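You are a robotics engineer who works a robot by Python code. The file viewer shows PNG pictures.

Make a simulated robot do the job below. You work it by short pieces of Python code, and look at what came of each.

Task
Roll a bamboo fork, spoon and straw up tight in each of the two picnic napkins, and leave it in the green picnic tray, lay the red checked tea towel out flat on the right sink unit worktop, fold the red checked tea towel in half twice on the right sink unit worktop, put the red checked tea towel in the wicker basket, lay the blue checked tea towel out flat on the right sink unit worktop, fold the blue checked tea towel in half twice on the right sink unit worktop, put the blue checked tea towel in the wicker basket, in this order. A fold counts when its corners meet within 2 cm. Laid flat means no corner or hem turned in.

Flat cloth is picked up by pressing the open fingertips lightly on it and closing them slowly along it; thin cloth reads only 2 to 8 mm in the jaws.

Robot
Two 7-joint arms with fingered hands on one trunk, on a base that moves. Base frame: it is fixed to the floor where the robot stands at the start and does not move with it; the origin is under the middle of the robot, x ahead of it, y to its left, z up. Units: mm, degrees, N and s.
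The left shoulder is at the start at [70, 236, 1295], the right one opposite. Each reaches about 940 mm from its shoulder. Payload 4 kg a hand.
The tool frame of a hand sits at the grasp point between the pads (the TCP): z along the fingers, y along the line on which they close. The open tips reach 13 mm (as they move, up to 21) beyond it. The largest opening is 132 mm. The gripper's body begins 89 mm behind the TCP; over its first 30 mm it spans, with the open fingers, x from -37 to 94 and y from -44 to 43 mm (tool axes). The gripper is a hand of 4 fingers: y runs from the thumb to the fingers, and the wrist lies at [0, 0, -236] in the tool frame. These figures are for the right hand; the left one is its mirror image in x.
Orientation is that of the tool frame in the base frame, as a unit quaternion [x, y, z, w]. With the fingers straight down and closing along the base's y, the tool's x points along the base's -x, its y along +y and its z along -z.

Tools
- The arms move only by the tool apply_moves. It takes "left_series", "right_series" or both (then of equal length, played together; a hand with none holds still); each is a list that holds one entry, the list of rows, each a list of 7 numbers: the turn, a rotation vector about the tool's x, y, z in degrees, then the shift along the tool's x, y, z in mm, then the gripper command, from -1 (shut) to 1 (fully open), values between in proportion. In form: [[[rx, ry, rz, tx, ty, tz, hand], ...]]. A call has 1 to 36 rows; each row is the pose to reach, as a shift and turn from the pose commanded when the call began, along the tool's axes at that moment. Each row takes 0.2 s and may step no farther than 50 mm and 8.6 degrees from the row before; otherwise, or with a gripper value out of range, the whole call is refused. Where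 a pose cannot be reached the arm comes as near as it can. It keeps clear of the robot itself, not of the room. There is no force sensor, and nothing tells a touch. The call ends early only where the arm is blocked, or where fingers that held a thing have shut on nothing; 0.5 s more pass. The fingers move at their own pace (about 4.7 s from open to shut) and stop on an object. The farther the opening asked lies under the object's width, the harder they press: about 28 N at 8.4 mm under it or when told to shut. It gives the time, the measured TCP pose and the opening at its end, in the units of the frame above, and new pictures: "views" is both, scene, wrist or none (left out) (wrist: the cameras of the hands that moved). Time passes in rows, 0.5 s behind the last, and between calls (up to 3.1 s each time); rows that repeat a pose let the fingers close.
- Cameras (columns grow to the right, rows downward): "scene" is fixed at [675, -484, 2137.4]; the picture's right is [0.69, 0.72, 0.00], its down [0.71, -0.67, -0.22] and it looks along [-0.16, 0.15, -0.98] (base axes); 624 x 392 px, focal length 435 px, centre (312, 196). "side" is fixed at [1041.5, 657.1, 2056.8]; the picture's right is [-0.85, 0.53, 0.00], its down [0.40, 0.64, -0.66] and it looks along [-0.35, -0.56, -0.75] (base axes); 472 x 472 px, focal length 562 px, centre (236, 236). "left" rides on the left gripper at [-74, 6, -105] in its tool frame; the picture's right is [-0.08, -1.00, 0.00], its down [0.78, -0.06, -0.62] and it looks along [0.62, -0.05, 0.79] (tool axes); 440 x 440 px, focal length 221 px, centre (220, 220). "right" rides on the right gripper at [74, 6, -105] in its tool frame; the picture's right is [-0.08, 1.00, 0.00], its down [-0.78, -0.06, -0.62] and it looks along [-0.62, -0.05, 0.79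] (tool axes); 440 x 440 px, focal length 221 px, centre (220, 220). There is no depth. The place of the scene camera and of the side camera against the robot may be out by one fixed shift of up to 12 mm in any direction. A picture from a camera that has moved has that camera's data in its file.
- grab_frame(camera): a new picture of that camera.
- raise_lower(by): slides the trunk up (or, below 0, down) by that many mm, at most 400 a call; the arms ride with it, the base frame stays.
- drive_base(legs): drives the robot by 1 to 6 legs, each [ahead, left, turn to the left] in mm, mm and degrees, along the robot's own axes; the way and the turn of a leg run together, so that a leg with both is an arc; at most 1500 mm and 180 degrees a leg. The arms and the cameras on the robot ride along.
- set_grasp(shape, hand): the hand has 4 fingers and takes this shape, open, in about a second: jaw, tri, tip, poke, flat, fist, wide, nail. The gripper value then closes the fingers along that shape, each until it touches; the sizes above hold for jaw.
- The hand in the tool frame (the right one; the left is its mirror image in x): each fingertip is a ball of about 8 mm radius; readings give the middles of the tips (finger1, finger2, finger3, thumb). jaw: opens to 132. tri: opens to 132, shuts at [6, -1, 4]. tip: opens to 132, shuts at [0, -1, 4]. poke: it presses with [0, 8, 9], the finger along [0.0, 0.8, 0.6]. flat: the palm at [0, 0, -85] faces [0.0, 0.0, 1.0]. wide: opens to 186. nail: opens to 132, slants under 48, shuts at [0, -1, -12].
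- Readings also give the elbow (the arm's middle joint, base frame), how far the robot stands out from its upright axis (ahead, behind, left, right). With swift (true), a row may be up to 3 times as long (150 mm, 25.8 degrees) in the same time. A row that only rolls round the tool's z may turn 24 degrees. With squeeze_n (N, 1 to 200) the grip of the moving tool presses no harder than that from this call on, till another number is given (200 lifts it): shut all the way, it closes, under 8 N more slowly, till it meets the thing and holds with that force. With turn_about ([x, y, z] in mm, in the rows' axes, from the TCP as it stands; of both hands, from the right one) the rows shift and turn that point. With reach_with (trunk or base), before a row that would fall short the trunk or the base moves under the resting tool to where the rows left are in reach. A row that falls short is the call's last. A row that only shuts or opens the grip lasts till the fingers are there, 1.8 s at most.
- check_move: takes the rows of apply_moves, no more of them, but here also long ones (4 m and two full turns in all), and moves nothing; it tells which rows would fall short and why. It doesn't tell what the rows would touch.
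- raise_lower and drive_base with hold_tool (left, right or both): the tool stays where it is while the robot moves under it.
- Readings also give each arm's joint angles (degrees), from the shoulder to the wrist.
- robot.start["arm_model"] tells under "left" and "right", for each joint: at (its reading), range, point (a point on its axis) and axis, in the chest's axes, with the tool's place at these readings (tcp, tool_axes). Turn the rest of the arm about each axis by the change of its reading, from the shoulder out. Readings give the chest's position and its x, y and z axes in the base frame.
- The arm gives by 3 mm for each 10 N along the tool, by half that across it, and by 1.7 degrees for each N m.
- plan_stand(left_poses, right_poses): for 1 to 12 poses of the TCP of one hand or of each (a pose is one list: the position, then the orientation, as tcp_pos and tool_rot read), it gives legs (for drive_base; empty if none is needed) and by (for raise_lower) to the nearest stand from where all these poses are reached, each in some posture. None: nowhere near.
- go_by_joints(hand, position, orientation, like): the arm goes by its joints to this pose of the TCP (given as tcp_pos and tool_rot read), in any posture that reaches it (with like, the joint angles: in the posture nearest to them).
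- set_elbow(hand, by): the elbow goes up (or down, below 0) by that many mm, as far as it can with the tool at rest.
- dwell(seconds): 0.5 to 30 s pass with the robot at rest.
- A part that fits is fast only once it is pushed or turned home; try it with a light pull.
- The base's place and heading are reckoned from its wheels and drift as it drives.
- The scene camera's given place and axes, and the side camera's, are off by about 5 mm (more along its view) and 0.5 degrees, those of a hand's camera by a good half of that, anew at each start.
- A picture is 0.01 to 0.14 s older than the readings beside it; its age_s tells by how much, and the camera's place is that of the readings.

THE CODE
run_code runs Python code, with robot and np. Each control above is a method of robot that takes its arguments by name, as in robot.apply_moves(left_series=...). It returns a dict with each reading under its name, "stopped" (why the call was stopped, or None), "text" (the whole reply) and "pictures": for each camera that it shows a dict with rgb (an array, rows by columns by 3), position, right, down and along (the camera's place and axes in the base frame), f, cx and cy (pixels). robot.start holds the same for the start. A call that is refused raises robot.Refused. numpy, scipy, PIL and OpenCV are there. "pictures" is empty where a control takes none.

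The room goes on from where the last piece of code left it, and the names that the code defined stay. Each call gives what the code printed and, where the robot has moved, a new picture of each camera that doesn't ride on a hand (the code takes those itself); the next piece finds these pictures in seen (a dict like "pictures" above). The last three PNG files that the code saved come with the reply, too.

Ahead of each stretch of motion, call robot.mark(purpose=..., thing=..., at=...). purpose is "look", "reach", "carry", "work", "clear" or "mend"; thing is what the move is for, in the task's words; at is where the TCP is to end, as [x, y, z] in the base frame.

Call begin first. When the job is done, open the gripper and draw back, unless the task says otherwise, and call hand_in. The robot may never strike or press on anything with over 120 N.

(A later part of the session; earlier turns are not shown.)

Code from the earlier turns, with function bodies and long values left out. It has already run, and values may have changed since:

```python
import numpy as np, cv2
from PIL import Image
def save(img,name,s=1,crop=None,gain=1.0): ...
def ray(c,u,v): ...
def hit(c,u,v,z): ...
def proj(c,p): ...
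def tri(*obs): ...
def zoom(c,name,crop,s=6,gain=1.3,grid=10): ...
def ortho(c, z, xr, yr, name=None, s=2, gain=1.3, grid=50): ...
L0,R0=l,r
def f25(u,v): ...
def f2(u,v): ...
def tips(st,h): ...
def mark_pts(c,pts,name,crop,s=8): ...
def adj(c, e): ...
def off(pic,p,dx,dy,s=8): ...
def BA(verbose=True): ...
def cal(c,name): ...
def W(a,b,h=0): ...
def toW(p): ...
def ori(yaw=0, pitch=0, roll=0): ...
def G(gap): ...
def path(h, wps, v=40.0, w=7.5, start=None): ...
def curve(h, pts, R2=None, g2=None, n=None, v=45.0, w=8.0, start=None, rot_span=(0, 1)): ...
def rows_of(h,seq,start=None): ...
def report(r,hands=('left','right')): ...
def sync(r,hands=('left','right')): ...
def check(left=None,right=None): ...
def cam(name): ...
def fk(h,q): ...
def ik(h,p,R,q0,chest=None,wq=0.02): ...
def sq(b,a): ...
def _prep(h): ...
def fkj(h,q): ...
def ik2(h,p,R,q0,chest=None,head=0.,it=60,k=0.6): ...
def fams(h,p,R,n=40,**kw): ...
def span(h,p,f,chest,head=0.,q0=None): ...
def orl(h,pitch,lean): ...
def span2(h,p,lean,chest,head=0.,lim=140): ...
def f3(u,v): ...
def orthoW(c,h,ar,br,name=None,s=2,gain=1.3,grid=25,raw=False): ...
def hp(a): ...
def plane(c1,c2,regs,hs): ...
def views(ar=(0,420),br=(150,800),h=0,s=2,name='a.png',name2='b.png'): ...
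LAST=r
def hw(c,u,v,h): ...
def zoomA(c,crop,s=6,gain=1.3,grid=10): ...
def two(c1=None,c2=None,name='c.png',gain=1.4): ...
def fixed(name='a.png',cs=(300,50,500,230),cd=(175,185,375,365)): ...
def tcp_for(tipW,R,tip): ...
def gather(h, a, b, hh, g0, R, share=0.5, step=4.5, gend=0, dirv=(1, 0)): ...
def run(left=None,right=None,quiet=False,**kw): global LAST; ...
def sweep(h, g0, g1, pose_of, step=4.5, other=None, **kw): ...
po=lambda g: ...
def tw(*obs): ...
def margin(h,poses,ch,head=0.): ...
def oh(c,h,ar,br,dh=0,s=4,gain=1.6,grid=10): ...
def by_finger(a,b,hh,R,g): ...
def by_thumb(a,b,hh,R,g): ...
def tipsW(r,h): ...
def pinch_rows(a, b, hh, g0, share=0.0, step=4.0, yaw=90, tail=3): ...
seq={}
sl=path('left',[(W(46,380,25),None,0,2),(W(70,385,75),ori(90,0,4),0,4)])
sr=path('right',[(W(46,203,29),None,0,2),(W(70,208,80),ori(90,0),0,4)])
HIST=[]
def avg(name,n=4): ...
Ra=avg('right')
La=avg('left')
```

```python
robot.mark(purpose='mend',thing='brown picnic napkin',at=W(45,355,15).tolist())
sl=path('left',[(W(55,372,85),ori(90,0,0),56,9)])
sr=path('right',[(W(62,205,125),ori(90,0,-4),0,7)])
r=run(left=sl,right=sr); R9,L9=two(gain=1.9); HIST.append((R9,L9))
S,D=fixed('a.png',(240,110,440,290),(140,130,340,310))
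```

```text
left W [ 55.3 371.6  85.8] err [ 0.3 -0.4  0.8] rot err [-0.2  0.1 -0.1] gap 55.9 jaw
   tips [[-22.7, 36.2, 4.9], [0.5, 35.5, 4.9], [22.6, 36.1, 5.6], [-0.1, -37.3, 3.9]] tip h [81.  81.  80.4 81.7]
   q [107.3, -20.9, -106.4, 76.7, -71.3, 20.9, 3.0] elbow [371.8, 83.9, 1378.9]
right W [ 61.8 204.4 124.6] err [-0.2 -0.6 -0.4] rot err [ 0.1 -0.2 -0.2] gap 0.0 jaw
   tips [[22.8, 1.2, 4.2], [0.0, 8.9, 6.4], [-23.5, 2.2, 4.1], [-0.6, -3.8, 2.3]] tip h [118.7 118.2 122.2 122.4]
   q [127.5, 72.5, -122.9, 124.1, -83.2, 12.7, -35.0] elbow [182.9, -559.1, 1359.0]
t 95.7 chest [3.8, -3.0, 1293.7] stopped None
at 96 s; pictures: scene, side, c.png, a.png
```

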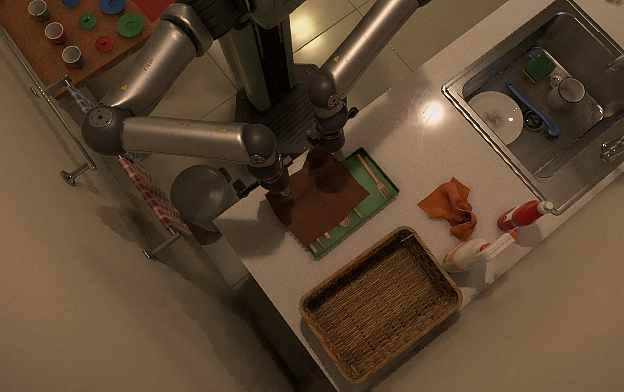

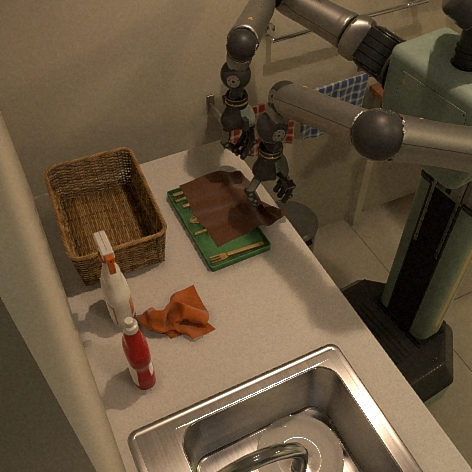

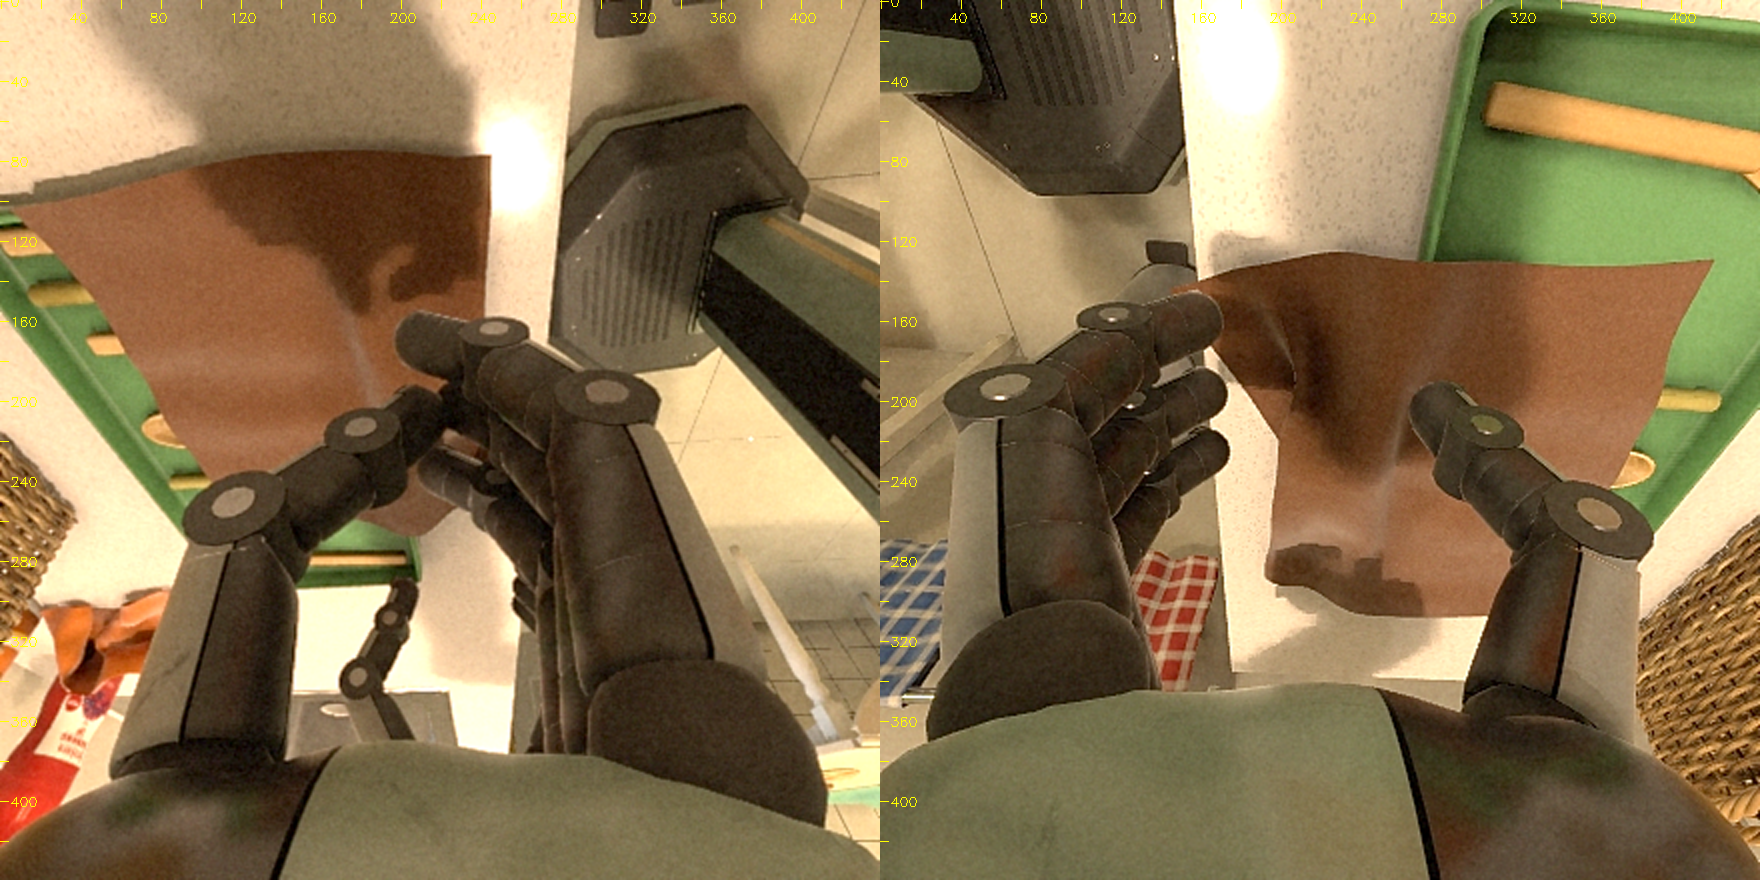

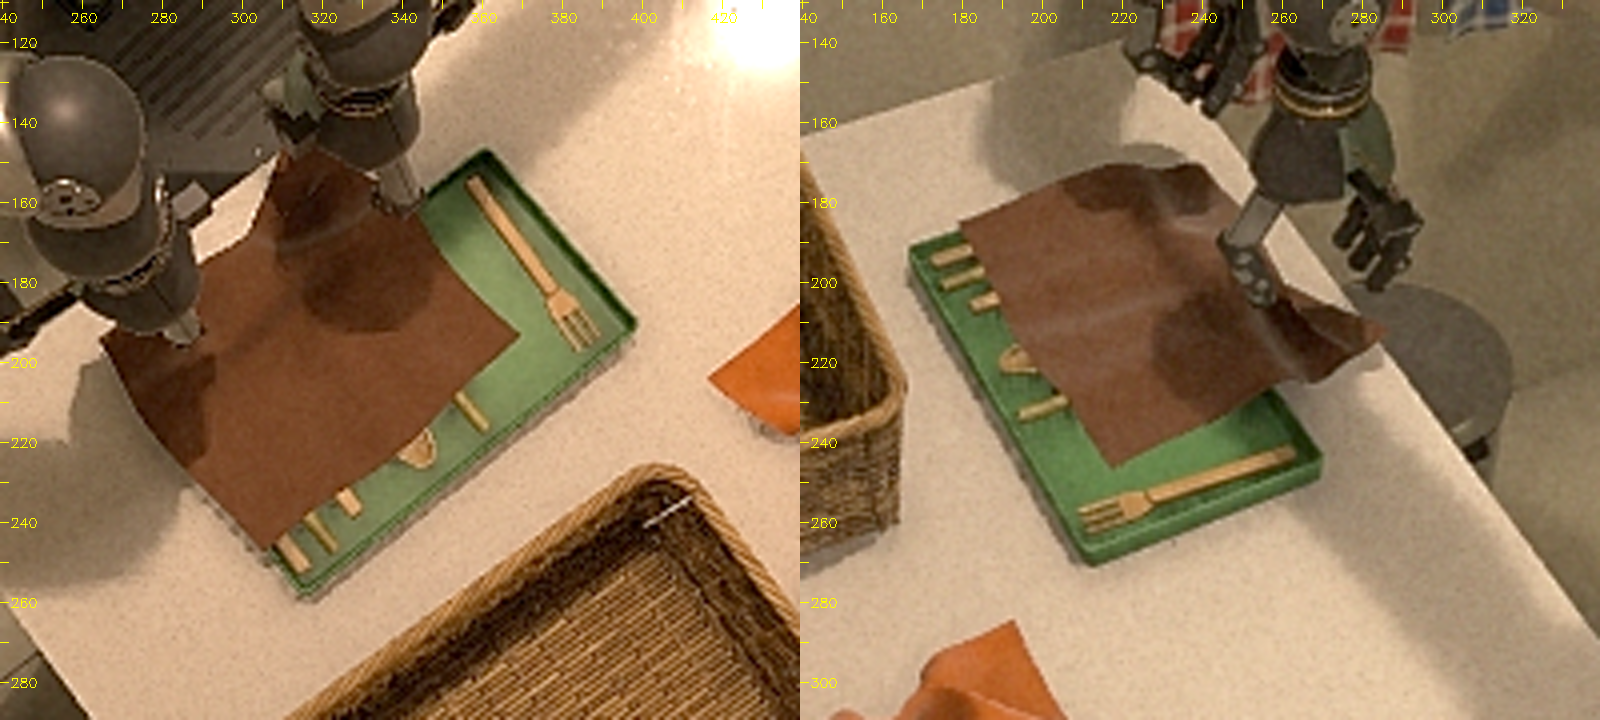

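```python
Image.fromarray(np.hstack([oh(L9,'left',(-40,130),(220,430),1,gain=1.3),oh(R9,'right',(-40,130),(90,290),1,gain=1.3)])).save('a.png')
Lc,Rc=cal(L9,'left'),cal(R9,'right')
print('left corner',tw((D,286,212),(Lc,146,143)),'right corner',tw((S,264.5,194.5),(Rc,245,77.5)))
print('hem kink',tw((S,301,169),(Lc,199,220)))
# handles under the worktop, from the first right picture
R0c=cal(R0,'right')
for n,p in(('h1',(1460,178)),('h1b',(1643,181)),('h2',(1432,160)),('h2b',(1583,163)),('top edge',(1500,189))):
    o,d=ray(R0c,*f2(p[0]-880,p[1])); print(n,[toW(o+d*(910+z-o[2])/d[2]).round() for z in(0,-60,-100,-140,-300)])
def Rl_(h,pit,lean): return ori(90,pit,lean if h=='left' else -lean)
for ln in(0,10,20):
    print(ln,'L',margin('left',[(W(a,362,hh),Rl_('left',pit,ln)) for a,hh,pit in[(35,14,0),(5,14,0),(0,0,-25),(20,0,-25),(10,25,-5)]],LAST['chest position']),
      'R',margin('right',[(W(a,165,hh),Rl_('right',pit,ln)) for a,hh,pit in[(35,14,0),(5,14,0),(0,0,-25),(20,0,-25),(10,25,-5)]],LAST['chest position']))
```

```text
left corner (array([ -6., 377.,   8.]), [1.3, 1.3]) right corner (array([ 34., 163.,   3.]), [1.1, 1.1])
hem kink (array([ 38., 294.,   4.]), [0.8, 0.8])
h1 [array([ -7., 194.,   0.]), array([  0., 211., -60.]), array([   6.,  222., -100.]), array([  11.,  233., -140.]), array([  31.,  277., -300.])]
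h1b [array([ -9., 358.,   0.]), array([ -1., 396., -60.]), array([   4.,  421., -100.]), array([   9.,  447., -140.]), array([  28.,  549., -300.])]
h2 [array([-20., 167.,   0.]), array([-14., 180., -60.]), array([ -10.,  189., -100.]), array([  -6.,  197., -140.]), array([   9.,  232., -300.])]
h2b [array([-21., 299.,   0.]), array([-15., 329., -60.]), array([ -11.,  350., -100.]), array([  -7.,  370., -140.]), array([   8.,  451., -300.])]
top edge [array([  1., 232.,   0.]), array([  9., 254., -60.]), array([  15.,  268., -100.]), array([  21.,  282., -140.]), array([  43.,  340., -300.])]
0 L [0, 0, -16, -10, 0] R [6, 4, 2, 5, 4]
10 L [10, 10, 3, 5, 10] R [11, 11, 6, 9, 14]
20 L [19, 19, 15, 17, 19] R [17, 18, 12, 14, 21]
at 96 s; pictures: a.png
```

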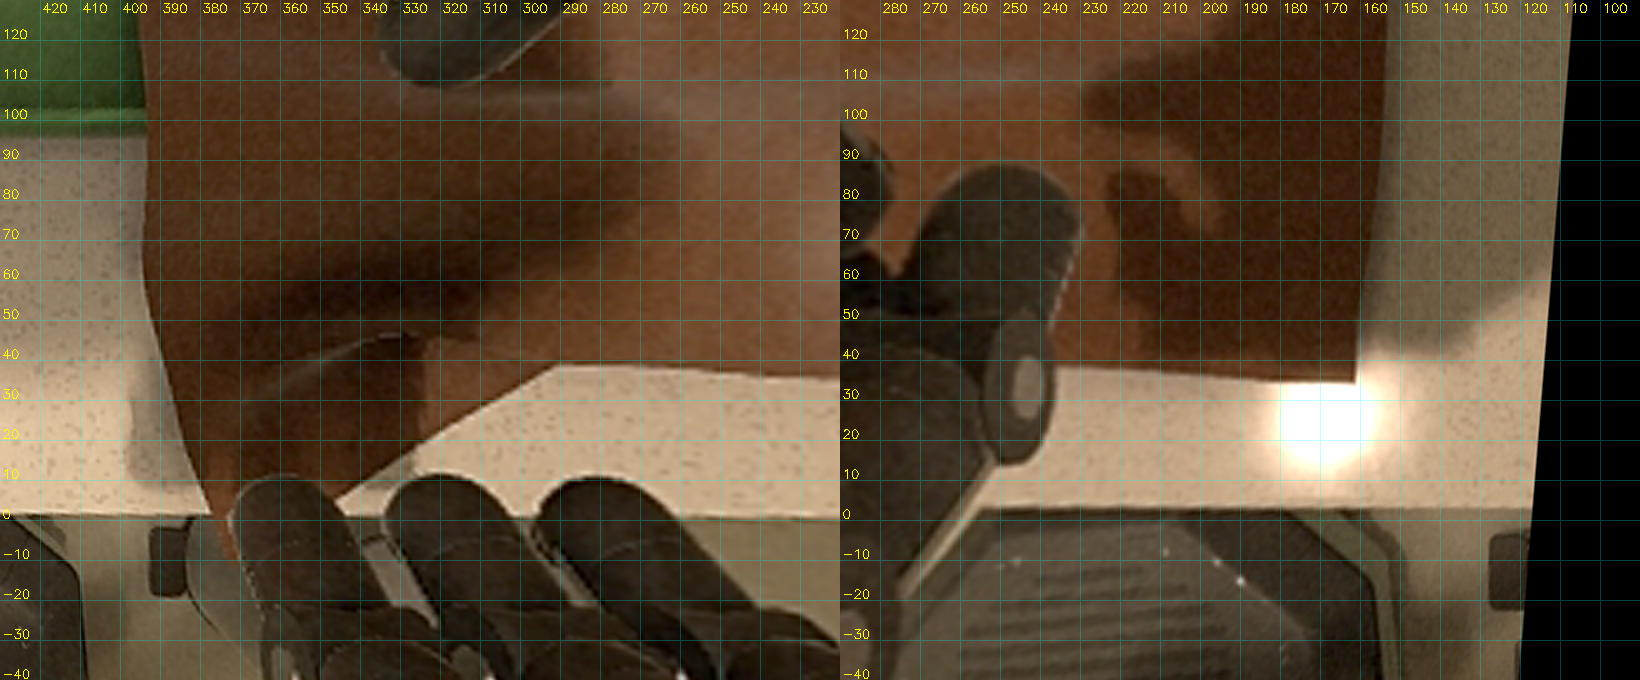

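```python
RL0,RR0=Rl_('left',0,15),Rl_('right',0,15)
sl=path('left',[by_thumb(48,372,25,RL0,70)+(5,),by_thumb(48,372,6,RL0,70)+(4,),(None,None,None,1),by_thumb(27,398,6,RL0,70)+(8,)])
sr=path('right',[by_thumb(80,195,30,RR0,70)+(7,),by_thumb(80,195,10.5,RR0,70)+(3,),by_thumb(18,188,10.5,RR0,70)+(8,)])
sr=[(p,R,70.) for p,R,g in sr]
sl=[sl[0]]*3+sl; sr=sr[:7]+[sr[6]]*3+sr[7:]
sl=curve('left',[by_thumb(48,372,60,RL0,70)[0],by_thumb(48,372,22,RL0,70)[0]],RL0,70,n=10)
sl+=path('left',[by_thumb(48,372,6,RL0,70)+(3,),by_thumb(27,398,6,RL0,70)+(8,)],start=sl[-1])
sr=curve('right',[by_thumb(80,195,80,RR0,70)[0],by_thumb(80,195,27,RR0,70)[0]],RR0,70,n=10)
sr+=path('right',[by_thumb(80,195,10.5,RR0,70)+(3,),by_thumb(18,188,10.5,RR0,70)+(8,)],start=sr[-1])
check(left=sl,right=sr)
r=run(left=sl,right=sr); R9,L9=two(gain=1.7); HIST.append((R9,L9))
S,D=fixed('a.png',(240,110,440,290),(140,130,340,310))
```

```text
every row is in reach
left fingertips at the last pose, as now bent (base frame): [[319.0, -138.0, 910.0], [317.0, -160.0, 916.0], [315.0, -182.0, 922.0], [390.0, -167.0, 917.0]]
right fingertips at the last pose, as now bent (base frame): [[320.0, -393.0, 914.0], [314.0, -369.0, 917.0], [324.0, -348.0, 926.0], [327.0, -372.0, 922.0]]
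left W [-18.  398.4  11.3] err [-0.  -0.6  1.4] rot err [ 0.1 -0.  -0.1] gap 69.7 jaw
   tips [[-22.4, 42.6, 5.9], [-0.5, 42.4, 5.4], [22.7, 43.3, 4.5], [-0.1, -44.7, 3.1]] tip h [-0.2  5.9 12.7  8.3]
   q [94.8, -4.0, -107.8, 104.8, -56.6, -3.3, 12.0] elbow [413.9, 182.1, 1316.8]
right W [-25.6 187.1  15.6] err [1.4 0.1 1.2] rot err [ 0.7 -0.3 -0.3] gap 69.1 jaw
   tips [[23.9, 43.1, 4.6], [-0.3, 42.4, 5.0], [-23.3, 42.6, 5.6], [0.1, -43.9, 2.6]] tip h [ 4.3 10.3 15.7 13.7]
   q [113.2, 96.5, -125.6, 130.1, -71.8, 1.3, -51.6] elbow [65.1, -584.0, 1275.0]
t 100.4 chest [2.7, -2.4, 1297.4] stopped None
at 100 s; pictures: scene, side, c.png, a.png
```

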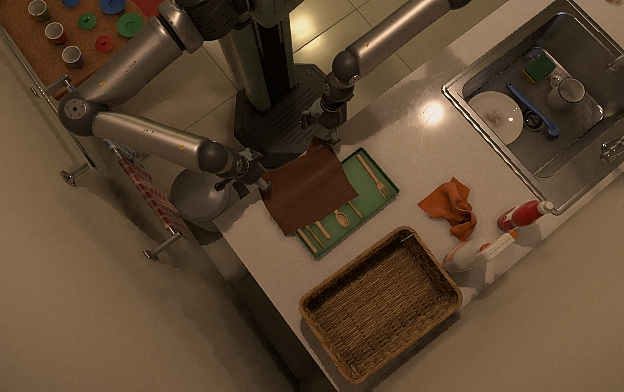

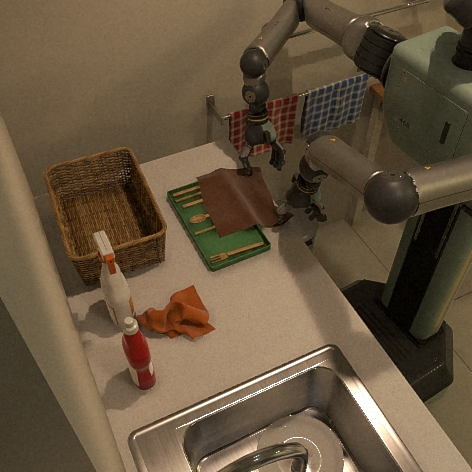

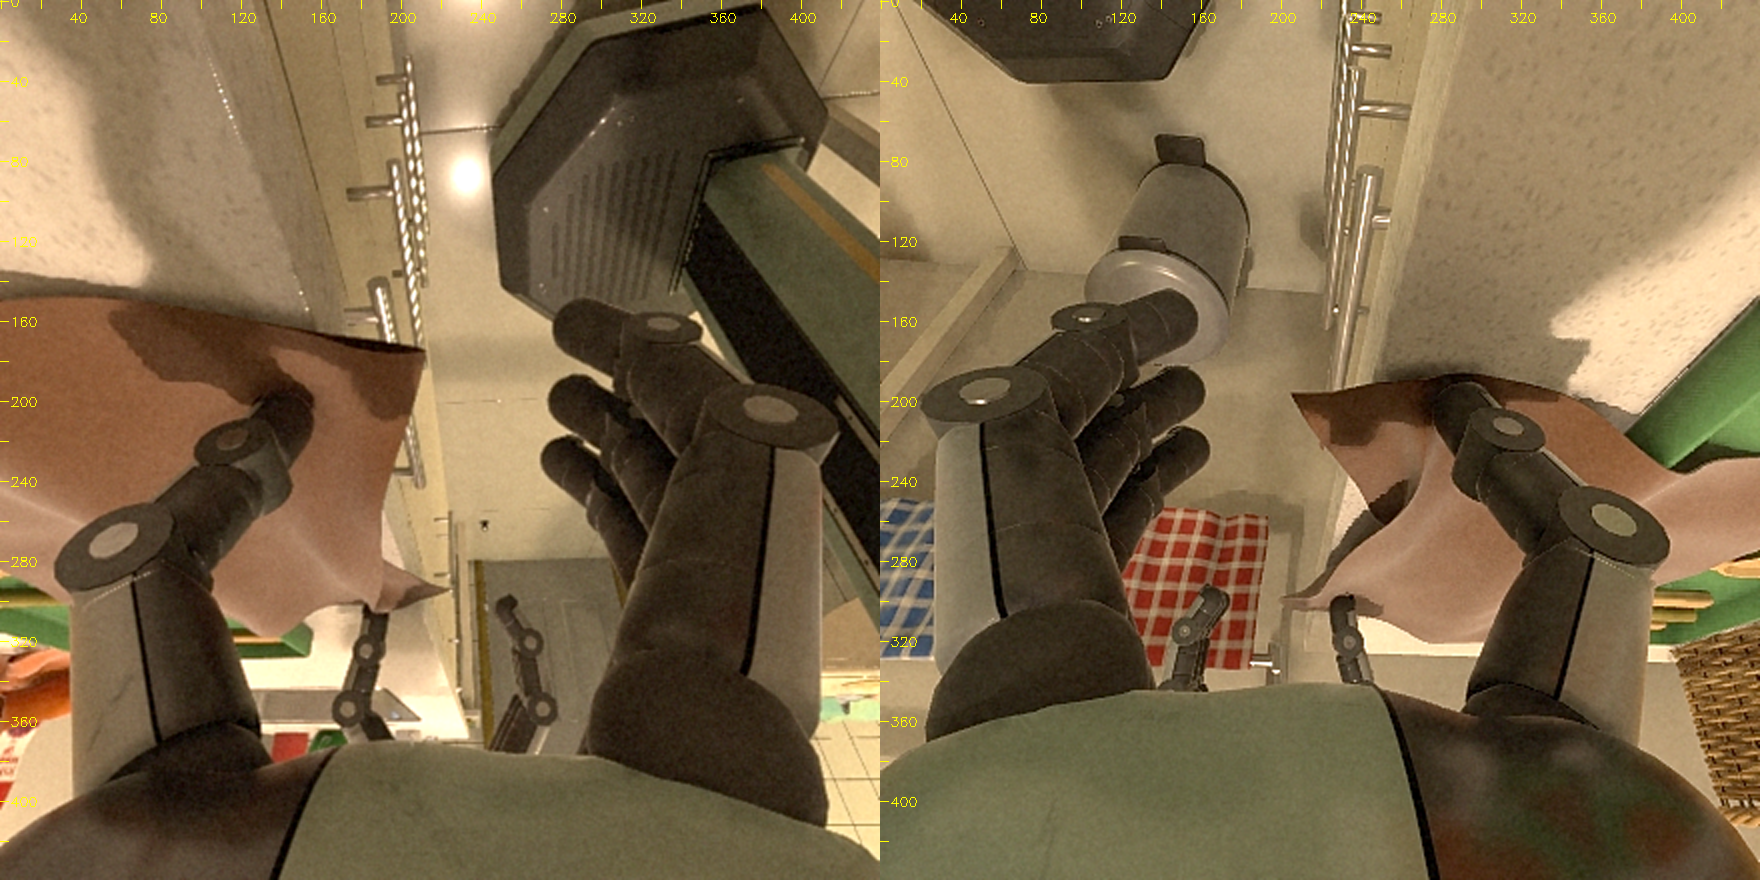

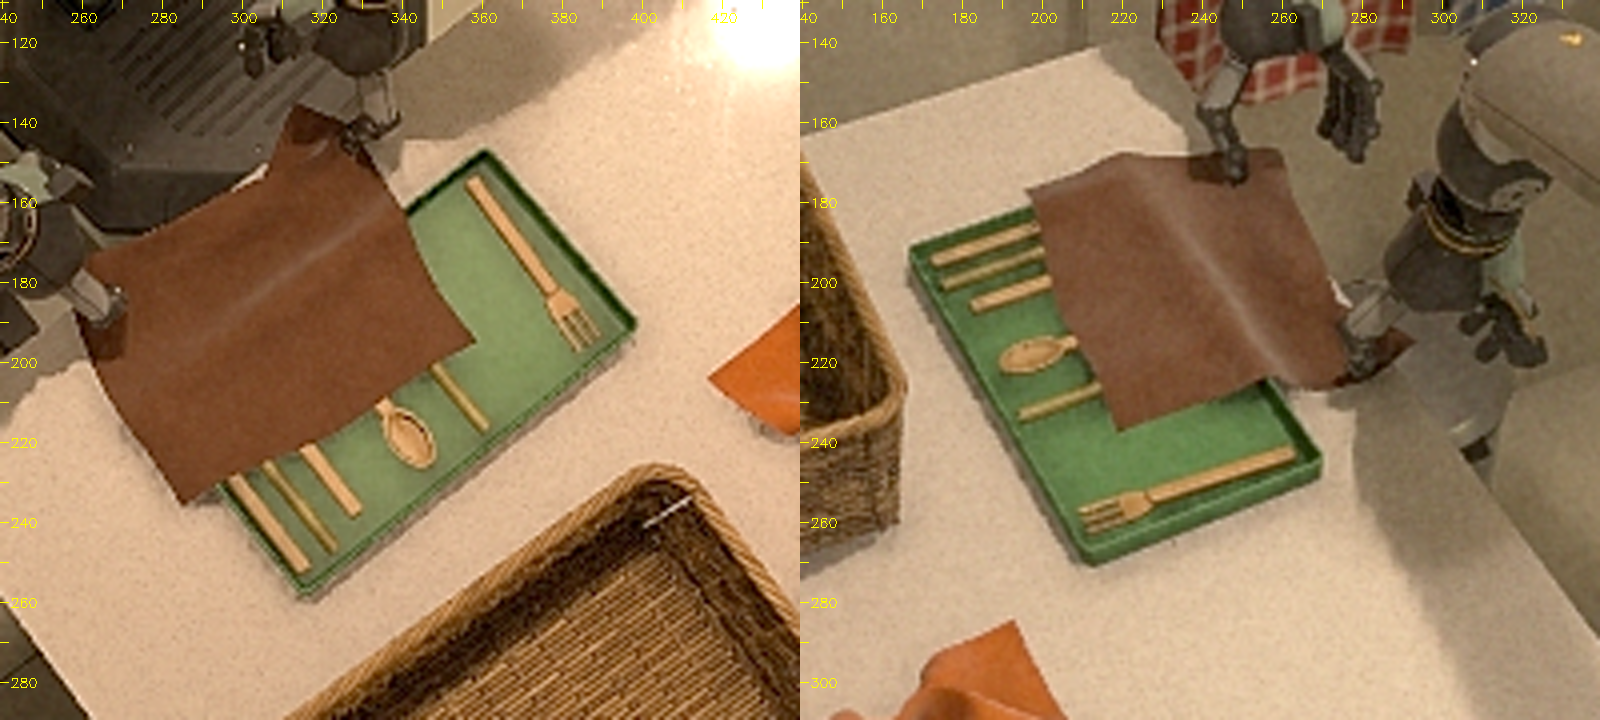

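```python
Ra=avg('right'); La=avg('left'); Lc,Rc=cal(La,'left'),cal(Ra,'right')
print('left corner',tw((D,293,214),(Lc,205,196),(S,313,135.5)),'right corner',tw((D,259.5,166.5),(Rc,212,174.5)),tw((Lc,200.5,298),(Rc,212,174.5)))
print('far left',tw((S,358.5,194.5),(D,218.7,237)),'far right',tw((S,285,235.5),(D,195.5,176.5)))
Image.fromarray(np.hstack([zoomA(Ra,(110,230,250,330),6,2.0),zoomA(La,(190,175,330,320),5,2.0)[:600]])).save('c.png')
Image.fromarray(np.hstack([oh(La,'left',(-50,110),(220,430),1,gain=1.5),oh(Ra,'right',(-50,110),(110,310),1,gain=1.5)])).save('a.png')
```

```text
left corner (array([-25., 386.,  -4.]), [3.3, 2.8, 1.2]) right corner (array([-26., 172.,   4.]), [1.3, 1.3]) (array([-26., 178.,  -2.]), [1.9, 1.9])
far left (array([202., 377.,   6.]), [0.8, 0.8]) far right (array([167., 138.,  14.]), [1.0, 1.0])
at 100 s; pictures: c.png, a.png
```

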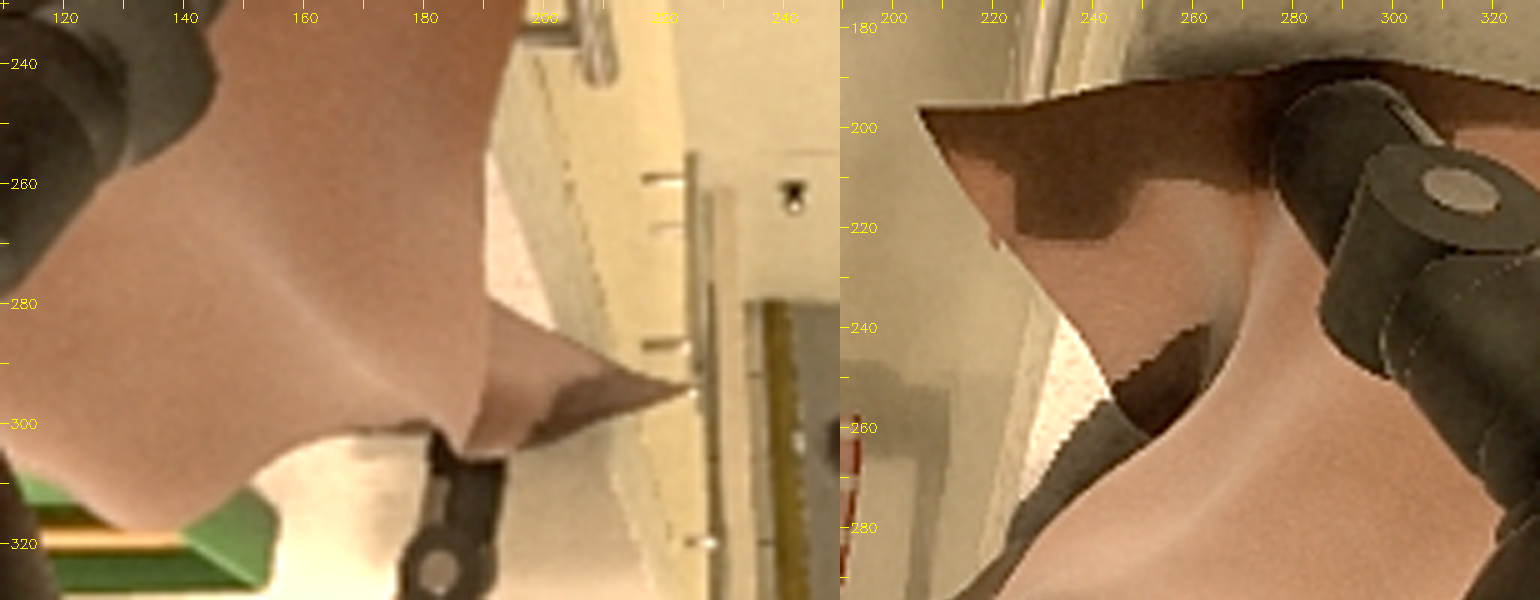

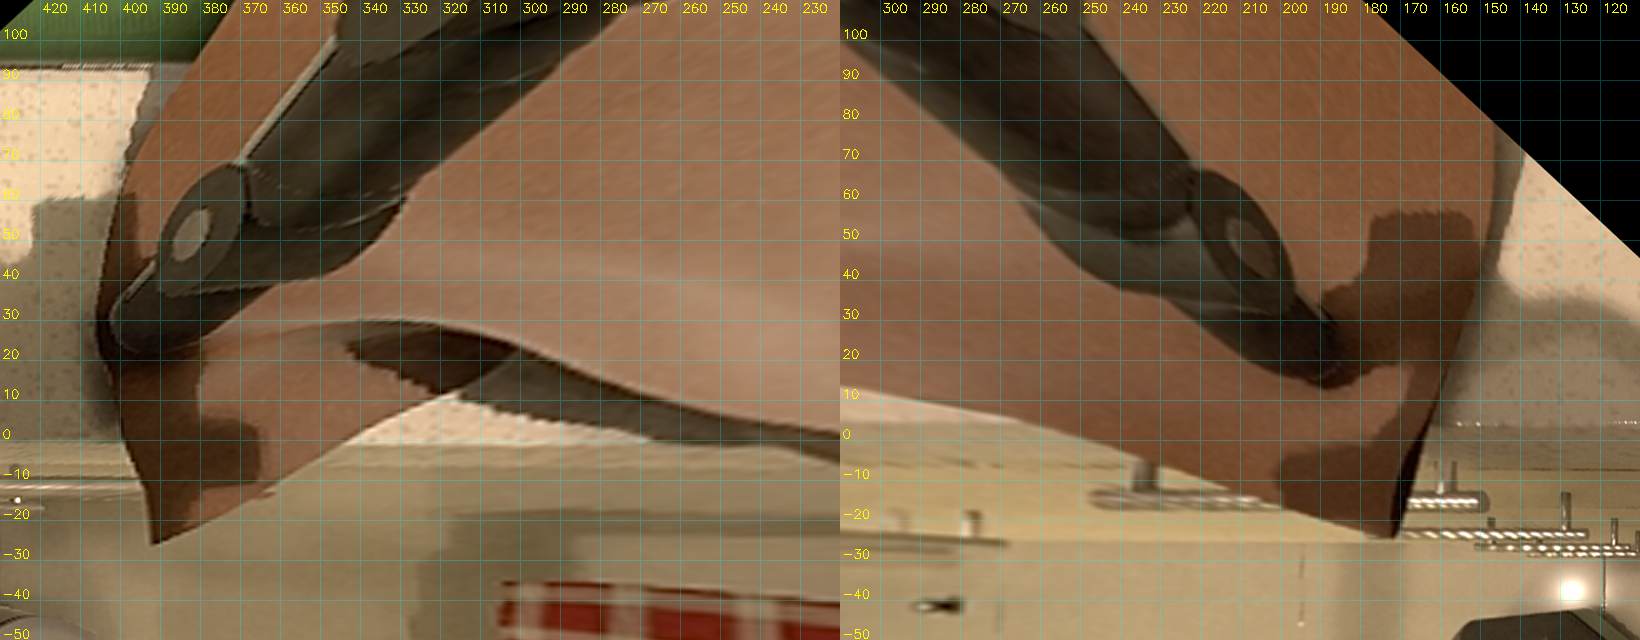

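```python
sr=path('right',[by_thumb(22,186,24,RR0,70)+(2,),by_thumb(50,172,24,RR0,70)+(2,),by_thumb(50,172,10.5,RR0,70)+(3,),by_thumb(14,178,10.5,RR0,70)+(5,)])
r=run(right=sr); R9,L9=two(gain=1.7); HIST.append((R9,L9))
S,D=fixed('a.png',(230,110,430,290),(140,130,340,310))
```

```text
right W [-29.8 177.   15.8] err [1.2 0.  1.4] rot err [ 0.7 -0.3 -0.3] gap 70.4 jaw
   tips [[23.9, 43.1, 4.6], [-0.3, 42.4, 5.0], [-23.3, 42.6, 5.6], [0.1, -44.6, 3.9]] tip h [ 4.5 10.5 15.9 12.6]
   q [110.5, 98.2, -122.4, 129.7, -72.7, 1.6, -53.5] elbow [54.0, -583.2, 1273.9]
t 103.4 chest [2.7, -2.5, 1297.4] stopped None
at 104 s; pictures: scene, side, c.png, a.png
```

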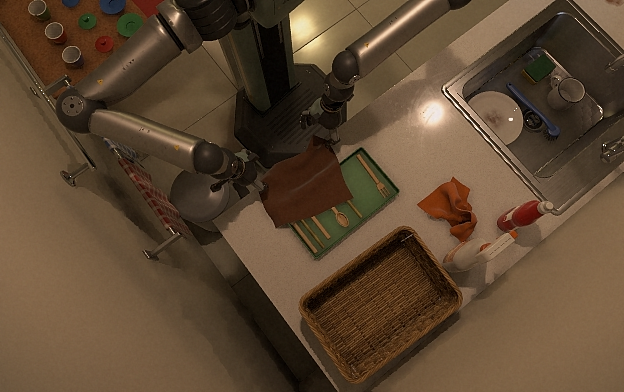

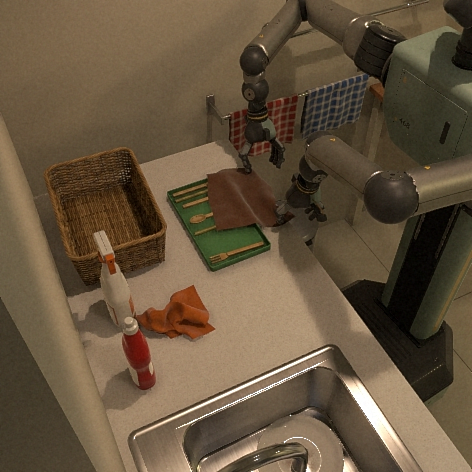

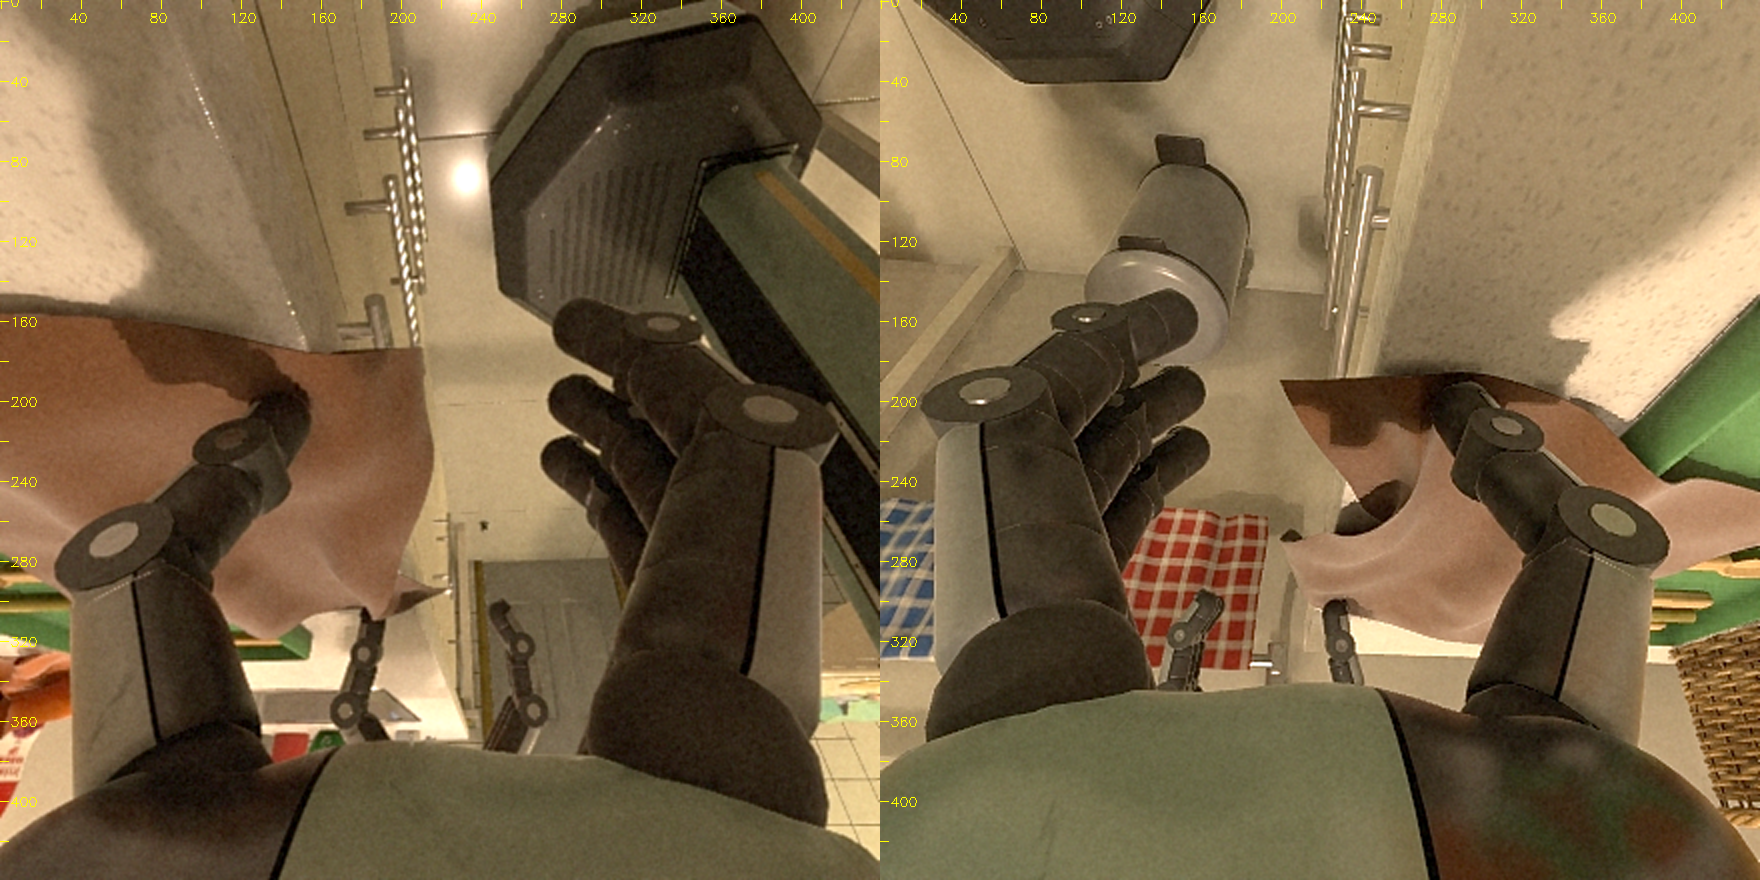

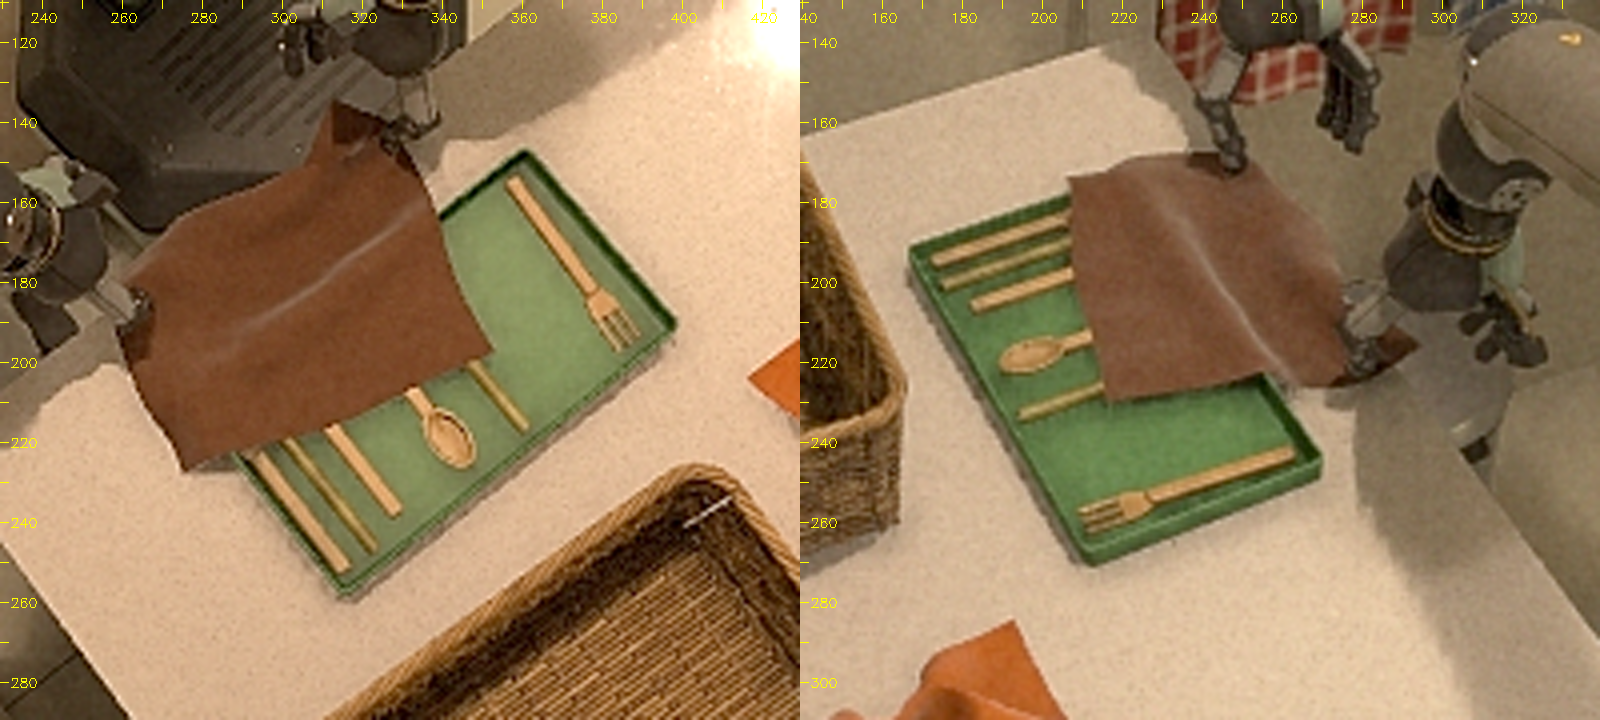

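```python
Ra=avg('right'); La=avg('left'); Lc,Rc=cal(La,'left'),cal(Ra,'right')
Image.fromarray(np.hstack([zoomA(Ra,(140,160,250,320),5,2.2),zoomA(La,(180,180,290,320),7,2.0)[:800]])).save('c.png')
Image.fromarray(zoomA(La,(185,235,275,315),12,2.0)).save('b.png')
print('far left',tw((S,352,197.5),(D,216,229.5)),'far right',tw((S,275,227.5),(D,206.5,173.5)))
for z in(0,-20,-40,-60,-80): print(z,hw(Rc,209.5,174,z+3.5),hw(Lc,200,269,z-2))
```

```text
far left (array([199., 355.,  14.]), [1.6, 1.6]) far right (array([129., 130.,   3.]), [0.3, 0.3])
0 [-26.9 161.9   3.5] [-28.5 277.1  -2. ]
-20 [-24.4 179.5 -16.5] [-29.5 233.3 -22. ]
-40 [-21.9 197.2 -36.5] [-30.6 189.4 -42. ]
-60 [-19.4 214.8 -56.5] [-31.6 145.6 -62. ]
-80 [-17.  232.4 -76.5] [-32.6 101.8 -82. ]
at 104 s; pictures: c.png, b.png
```

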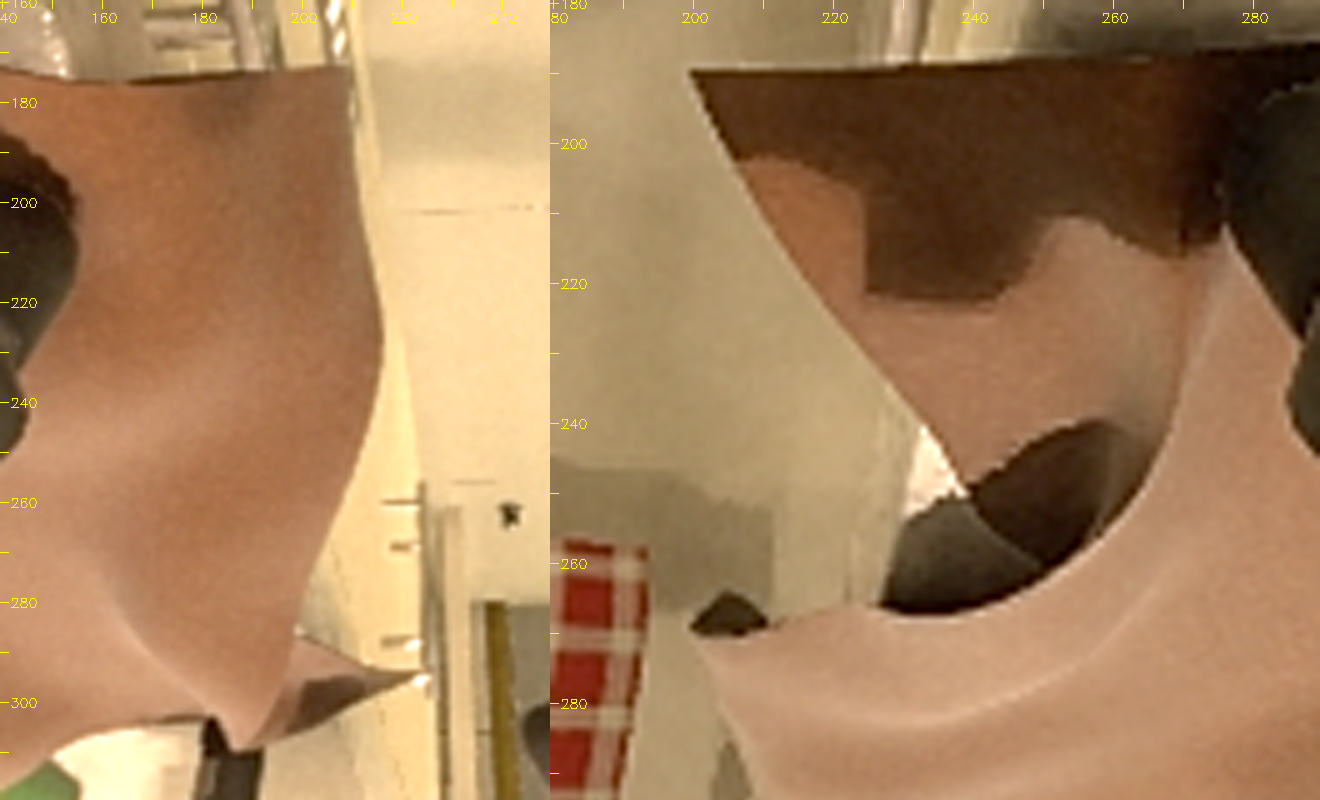

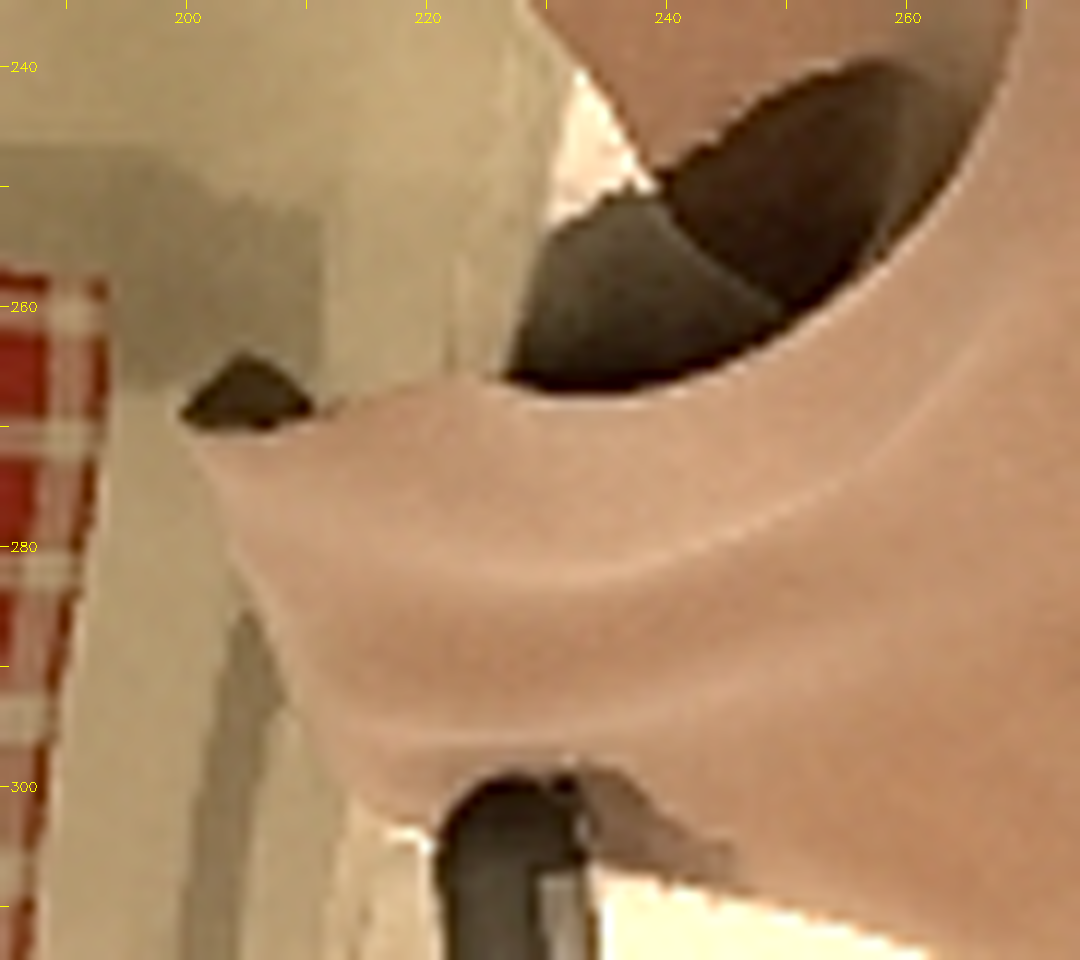

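```python
def two_tip(h,th,f,b,lean,hpress=0):
    # pose from the thumb tip (a,h) and the middle finger tip (a,h)
    d=np.array(th,float)-np.array(f,float); L_=np.hypot(*d)
    pit=-np.degrees(np.arctan2(d[1]-1.0,d[0])); g=max(L_-18,0)
    return by_thumb(th[0],b,th[1],Rl_(h,pit,lean),g)
def scoop(h,ta,b,lean,t0,a0,lean2=None):
    # t0: height of a tip's middle when it touches; a0: the worktop's edge
    lean2=lean if lean2 is None else lean2
    th=(ta,t0-0.5); out=[]
    way=[(a0-42,t0-8),(a0-41,t0-17),(a0-38,t0-25),(a0-32,t0-29),(a0-26,t0-30),(a0-20,t0-30),(a0-15,t0-28),(a0-12,t0-23),(a0-11,t0-17),(a0-11,t0-11),(a0-11,t0-5),(a0-10,t0+1),(a0-7,t0+5)]
    out=[two_tip(h,th,f,b,lean) for f in way]
    xs=np.arange(a0-2,ta-24,5.)
    for i,x in enumerate(xs): out.append(two_tip(h,(ta,t0+0.5),(x,t0+5),b,lean+(lean2-lean)*(i+1)/len(xs)))
    p,R,g=out[-1]
    p,R,_=by_thumb(ta,b,t0+4,Rl_(h,4,lean2),2)
    out+=[(p,R,0.)]*4
    return out
sl=path('left',[by_thumb(30,394,17,RL0,70)+(1,),by_thumb(40,386,17,RL0,66)+(1,),by_thumb(40,386,7.3,RL0,64)+(2,)])+scoop('left',40,386,15,7.8,1)
check(left=sl)
r=run(left=sl[:17]); R9,L9=two(gain=1.7); HIST.append((R9,L9))
```

```text
every row is in reach
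left fingertips at the last pose, as now bent (base frame): [[358.0, -153.0, 920.0], [357.0, -176.0, 925.0], [354.0, -198.0, 931.0], [443.0, -184.0, 920.0]]
left W [ 16.6 386.2  15.6] err [-0.  -0.8  1.1] rot err [-0.4  0.  -0.2] gap 25.3 jaw
   tips [[-23.0, 20.4, 4.4], [-0.4, 19.8, 3.7], [22.5, 19.1, 3.9], [0.5, -16.1, 0.4]] tip h [ 8.5 14.9 20.5 13. ]
   q [93.7, -5.2, -106.7, 90.9, -57.4, 11.2, 3.6] elbow [413.1, 173.9, 1309.1]
t 107.4 chest [3.4, -2.6, 1295.3] stopped None
at 108 s; pictures: scene, side, c.png
```

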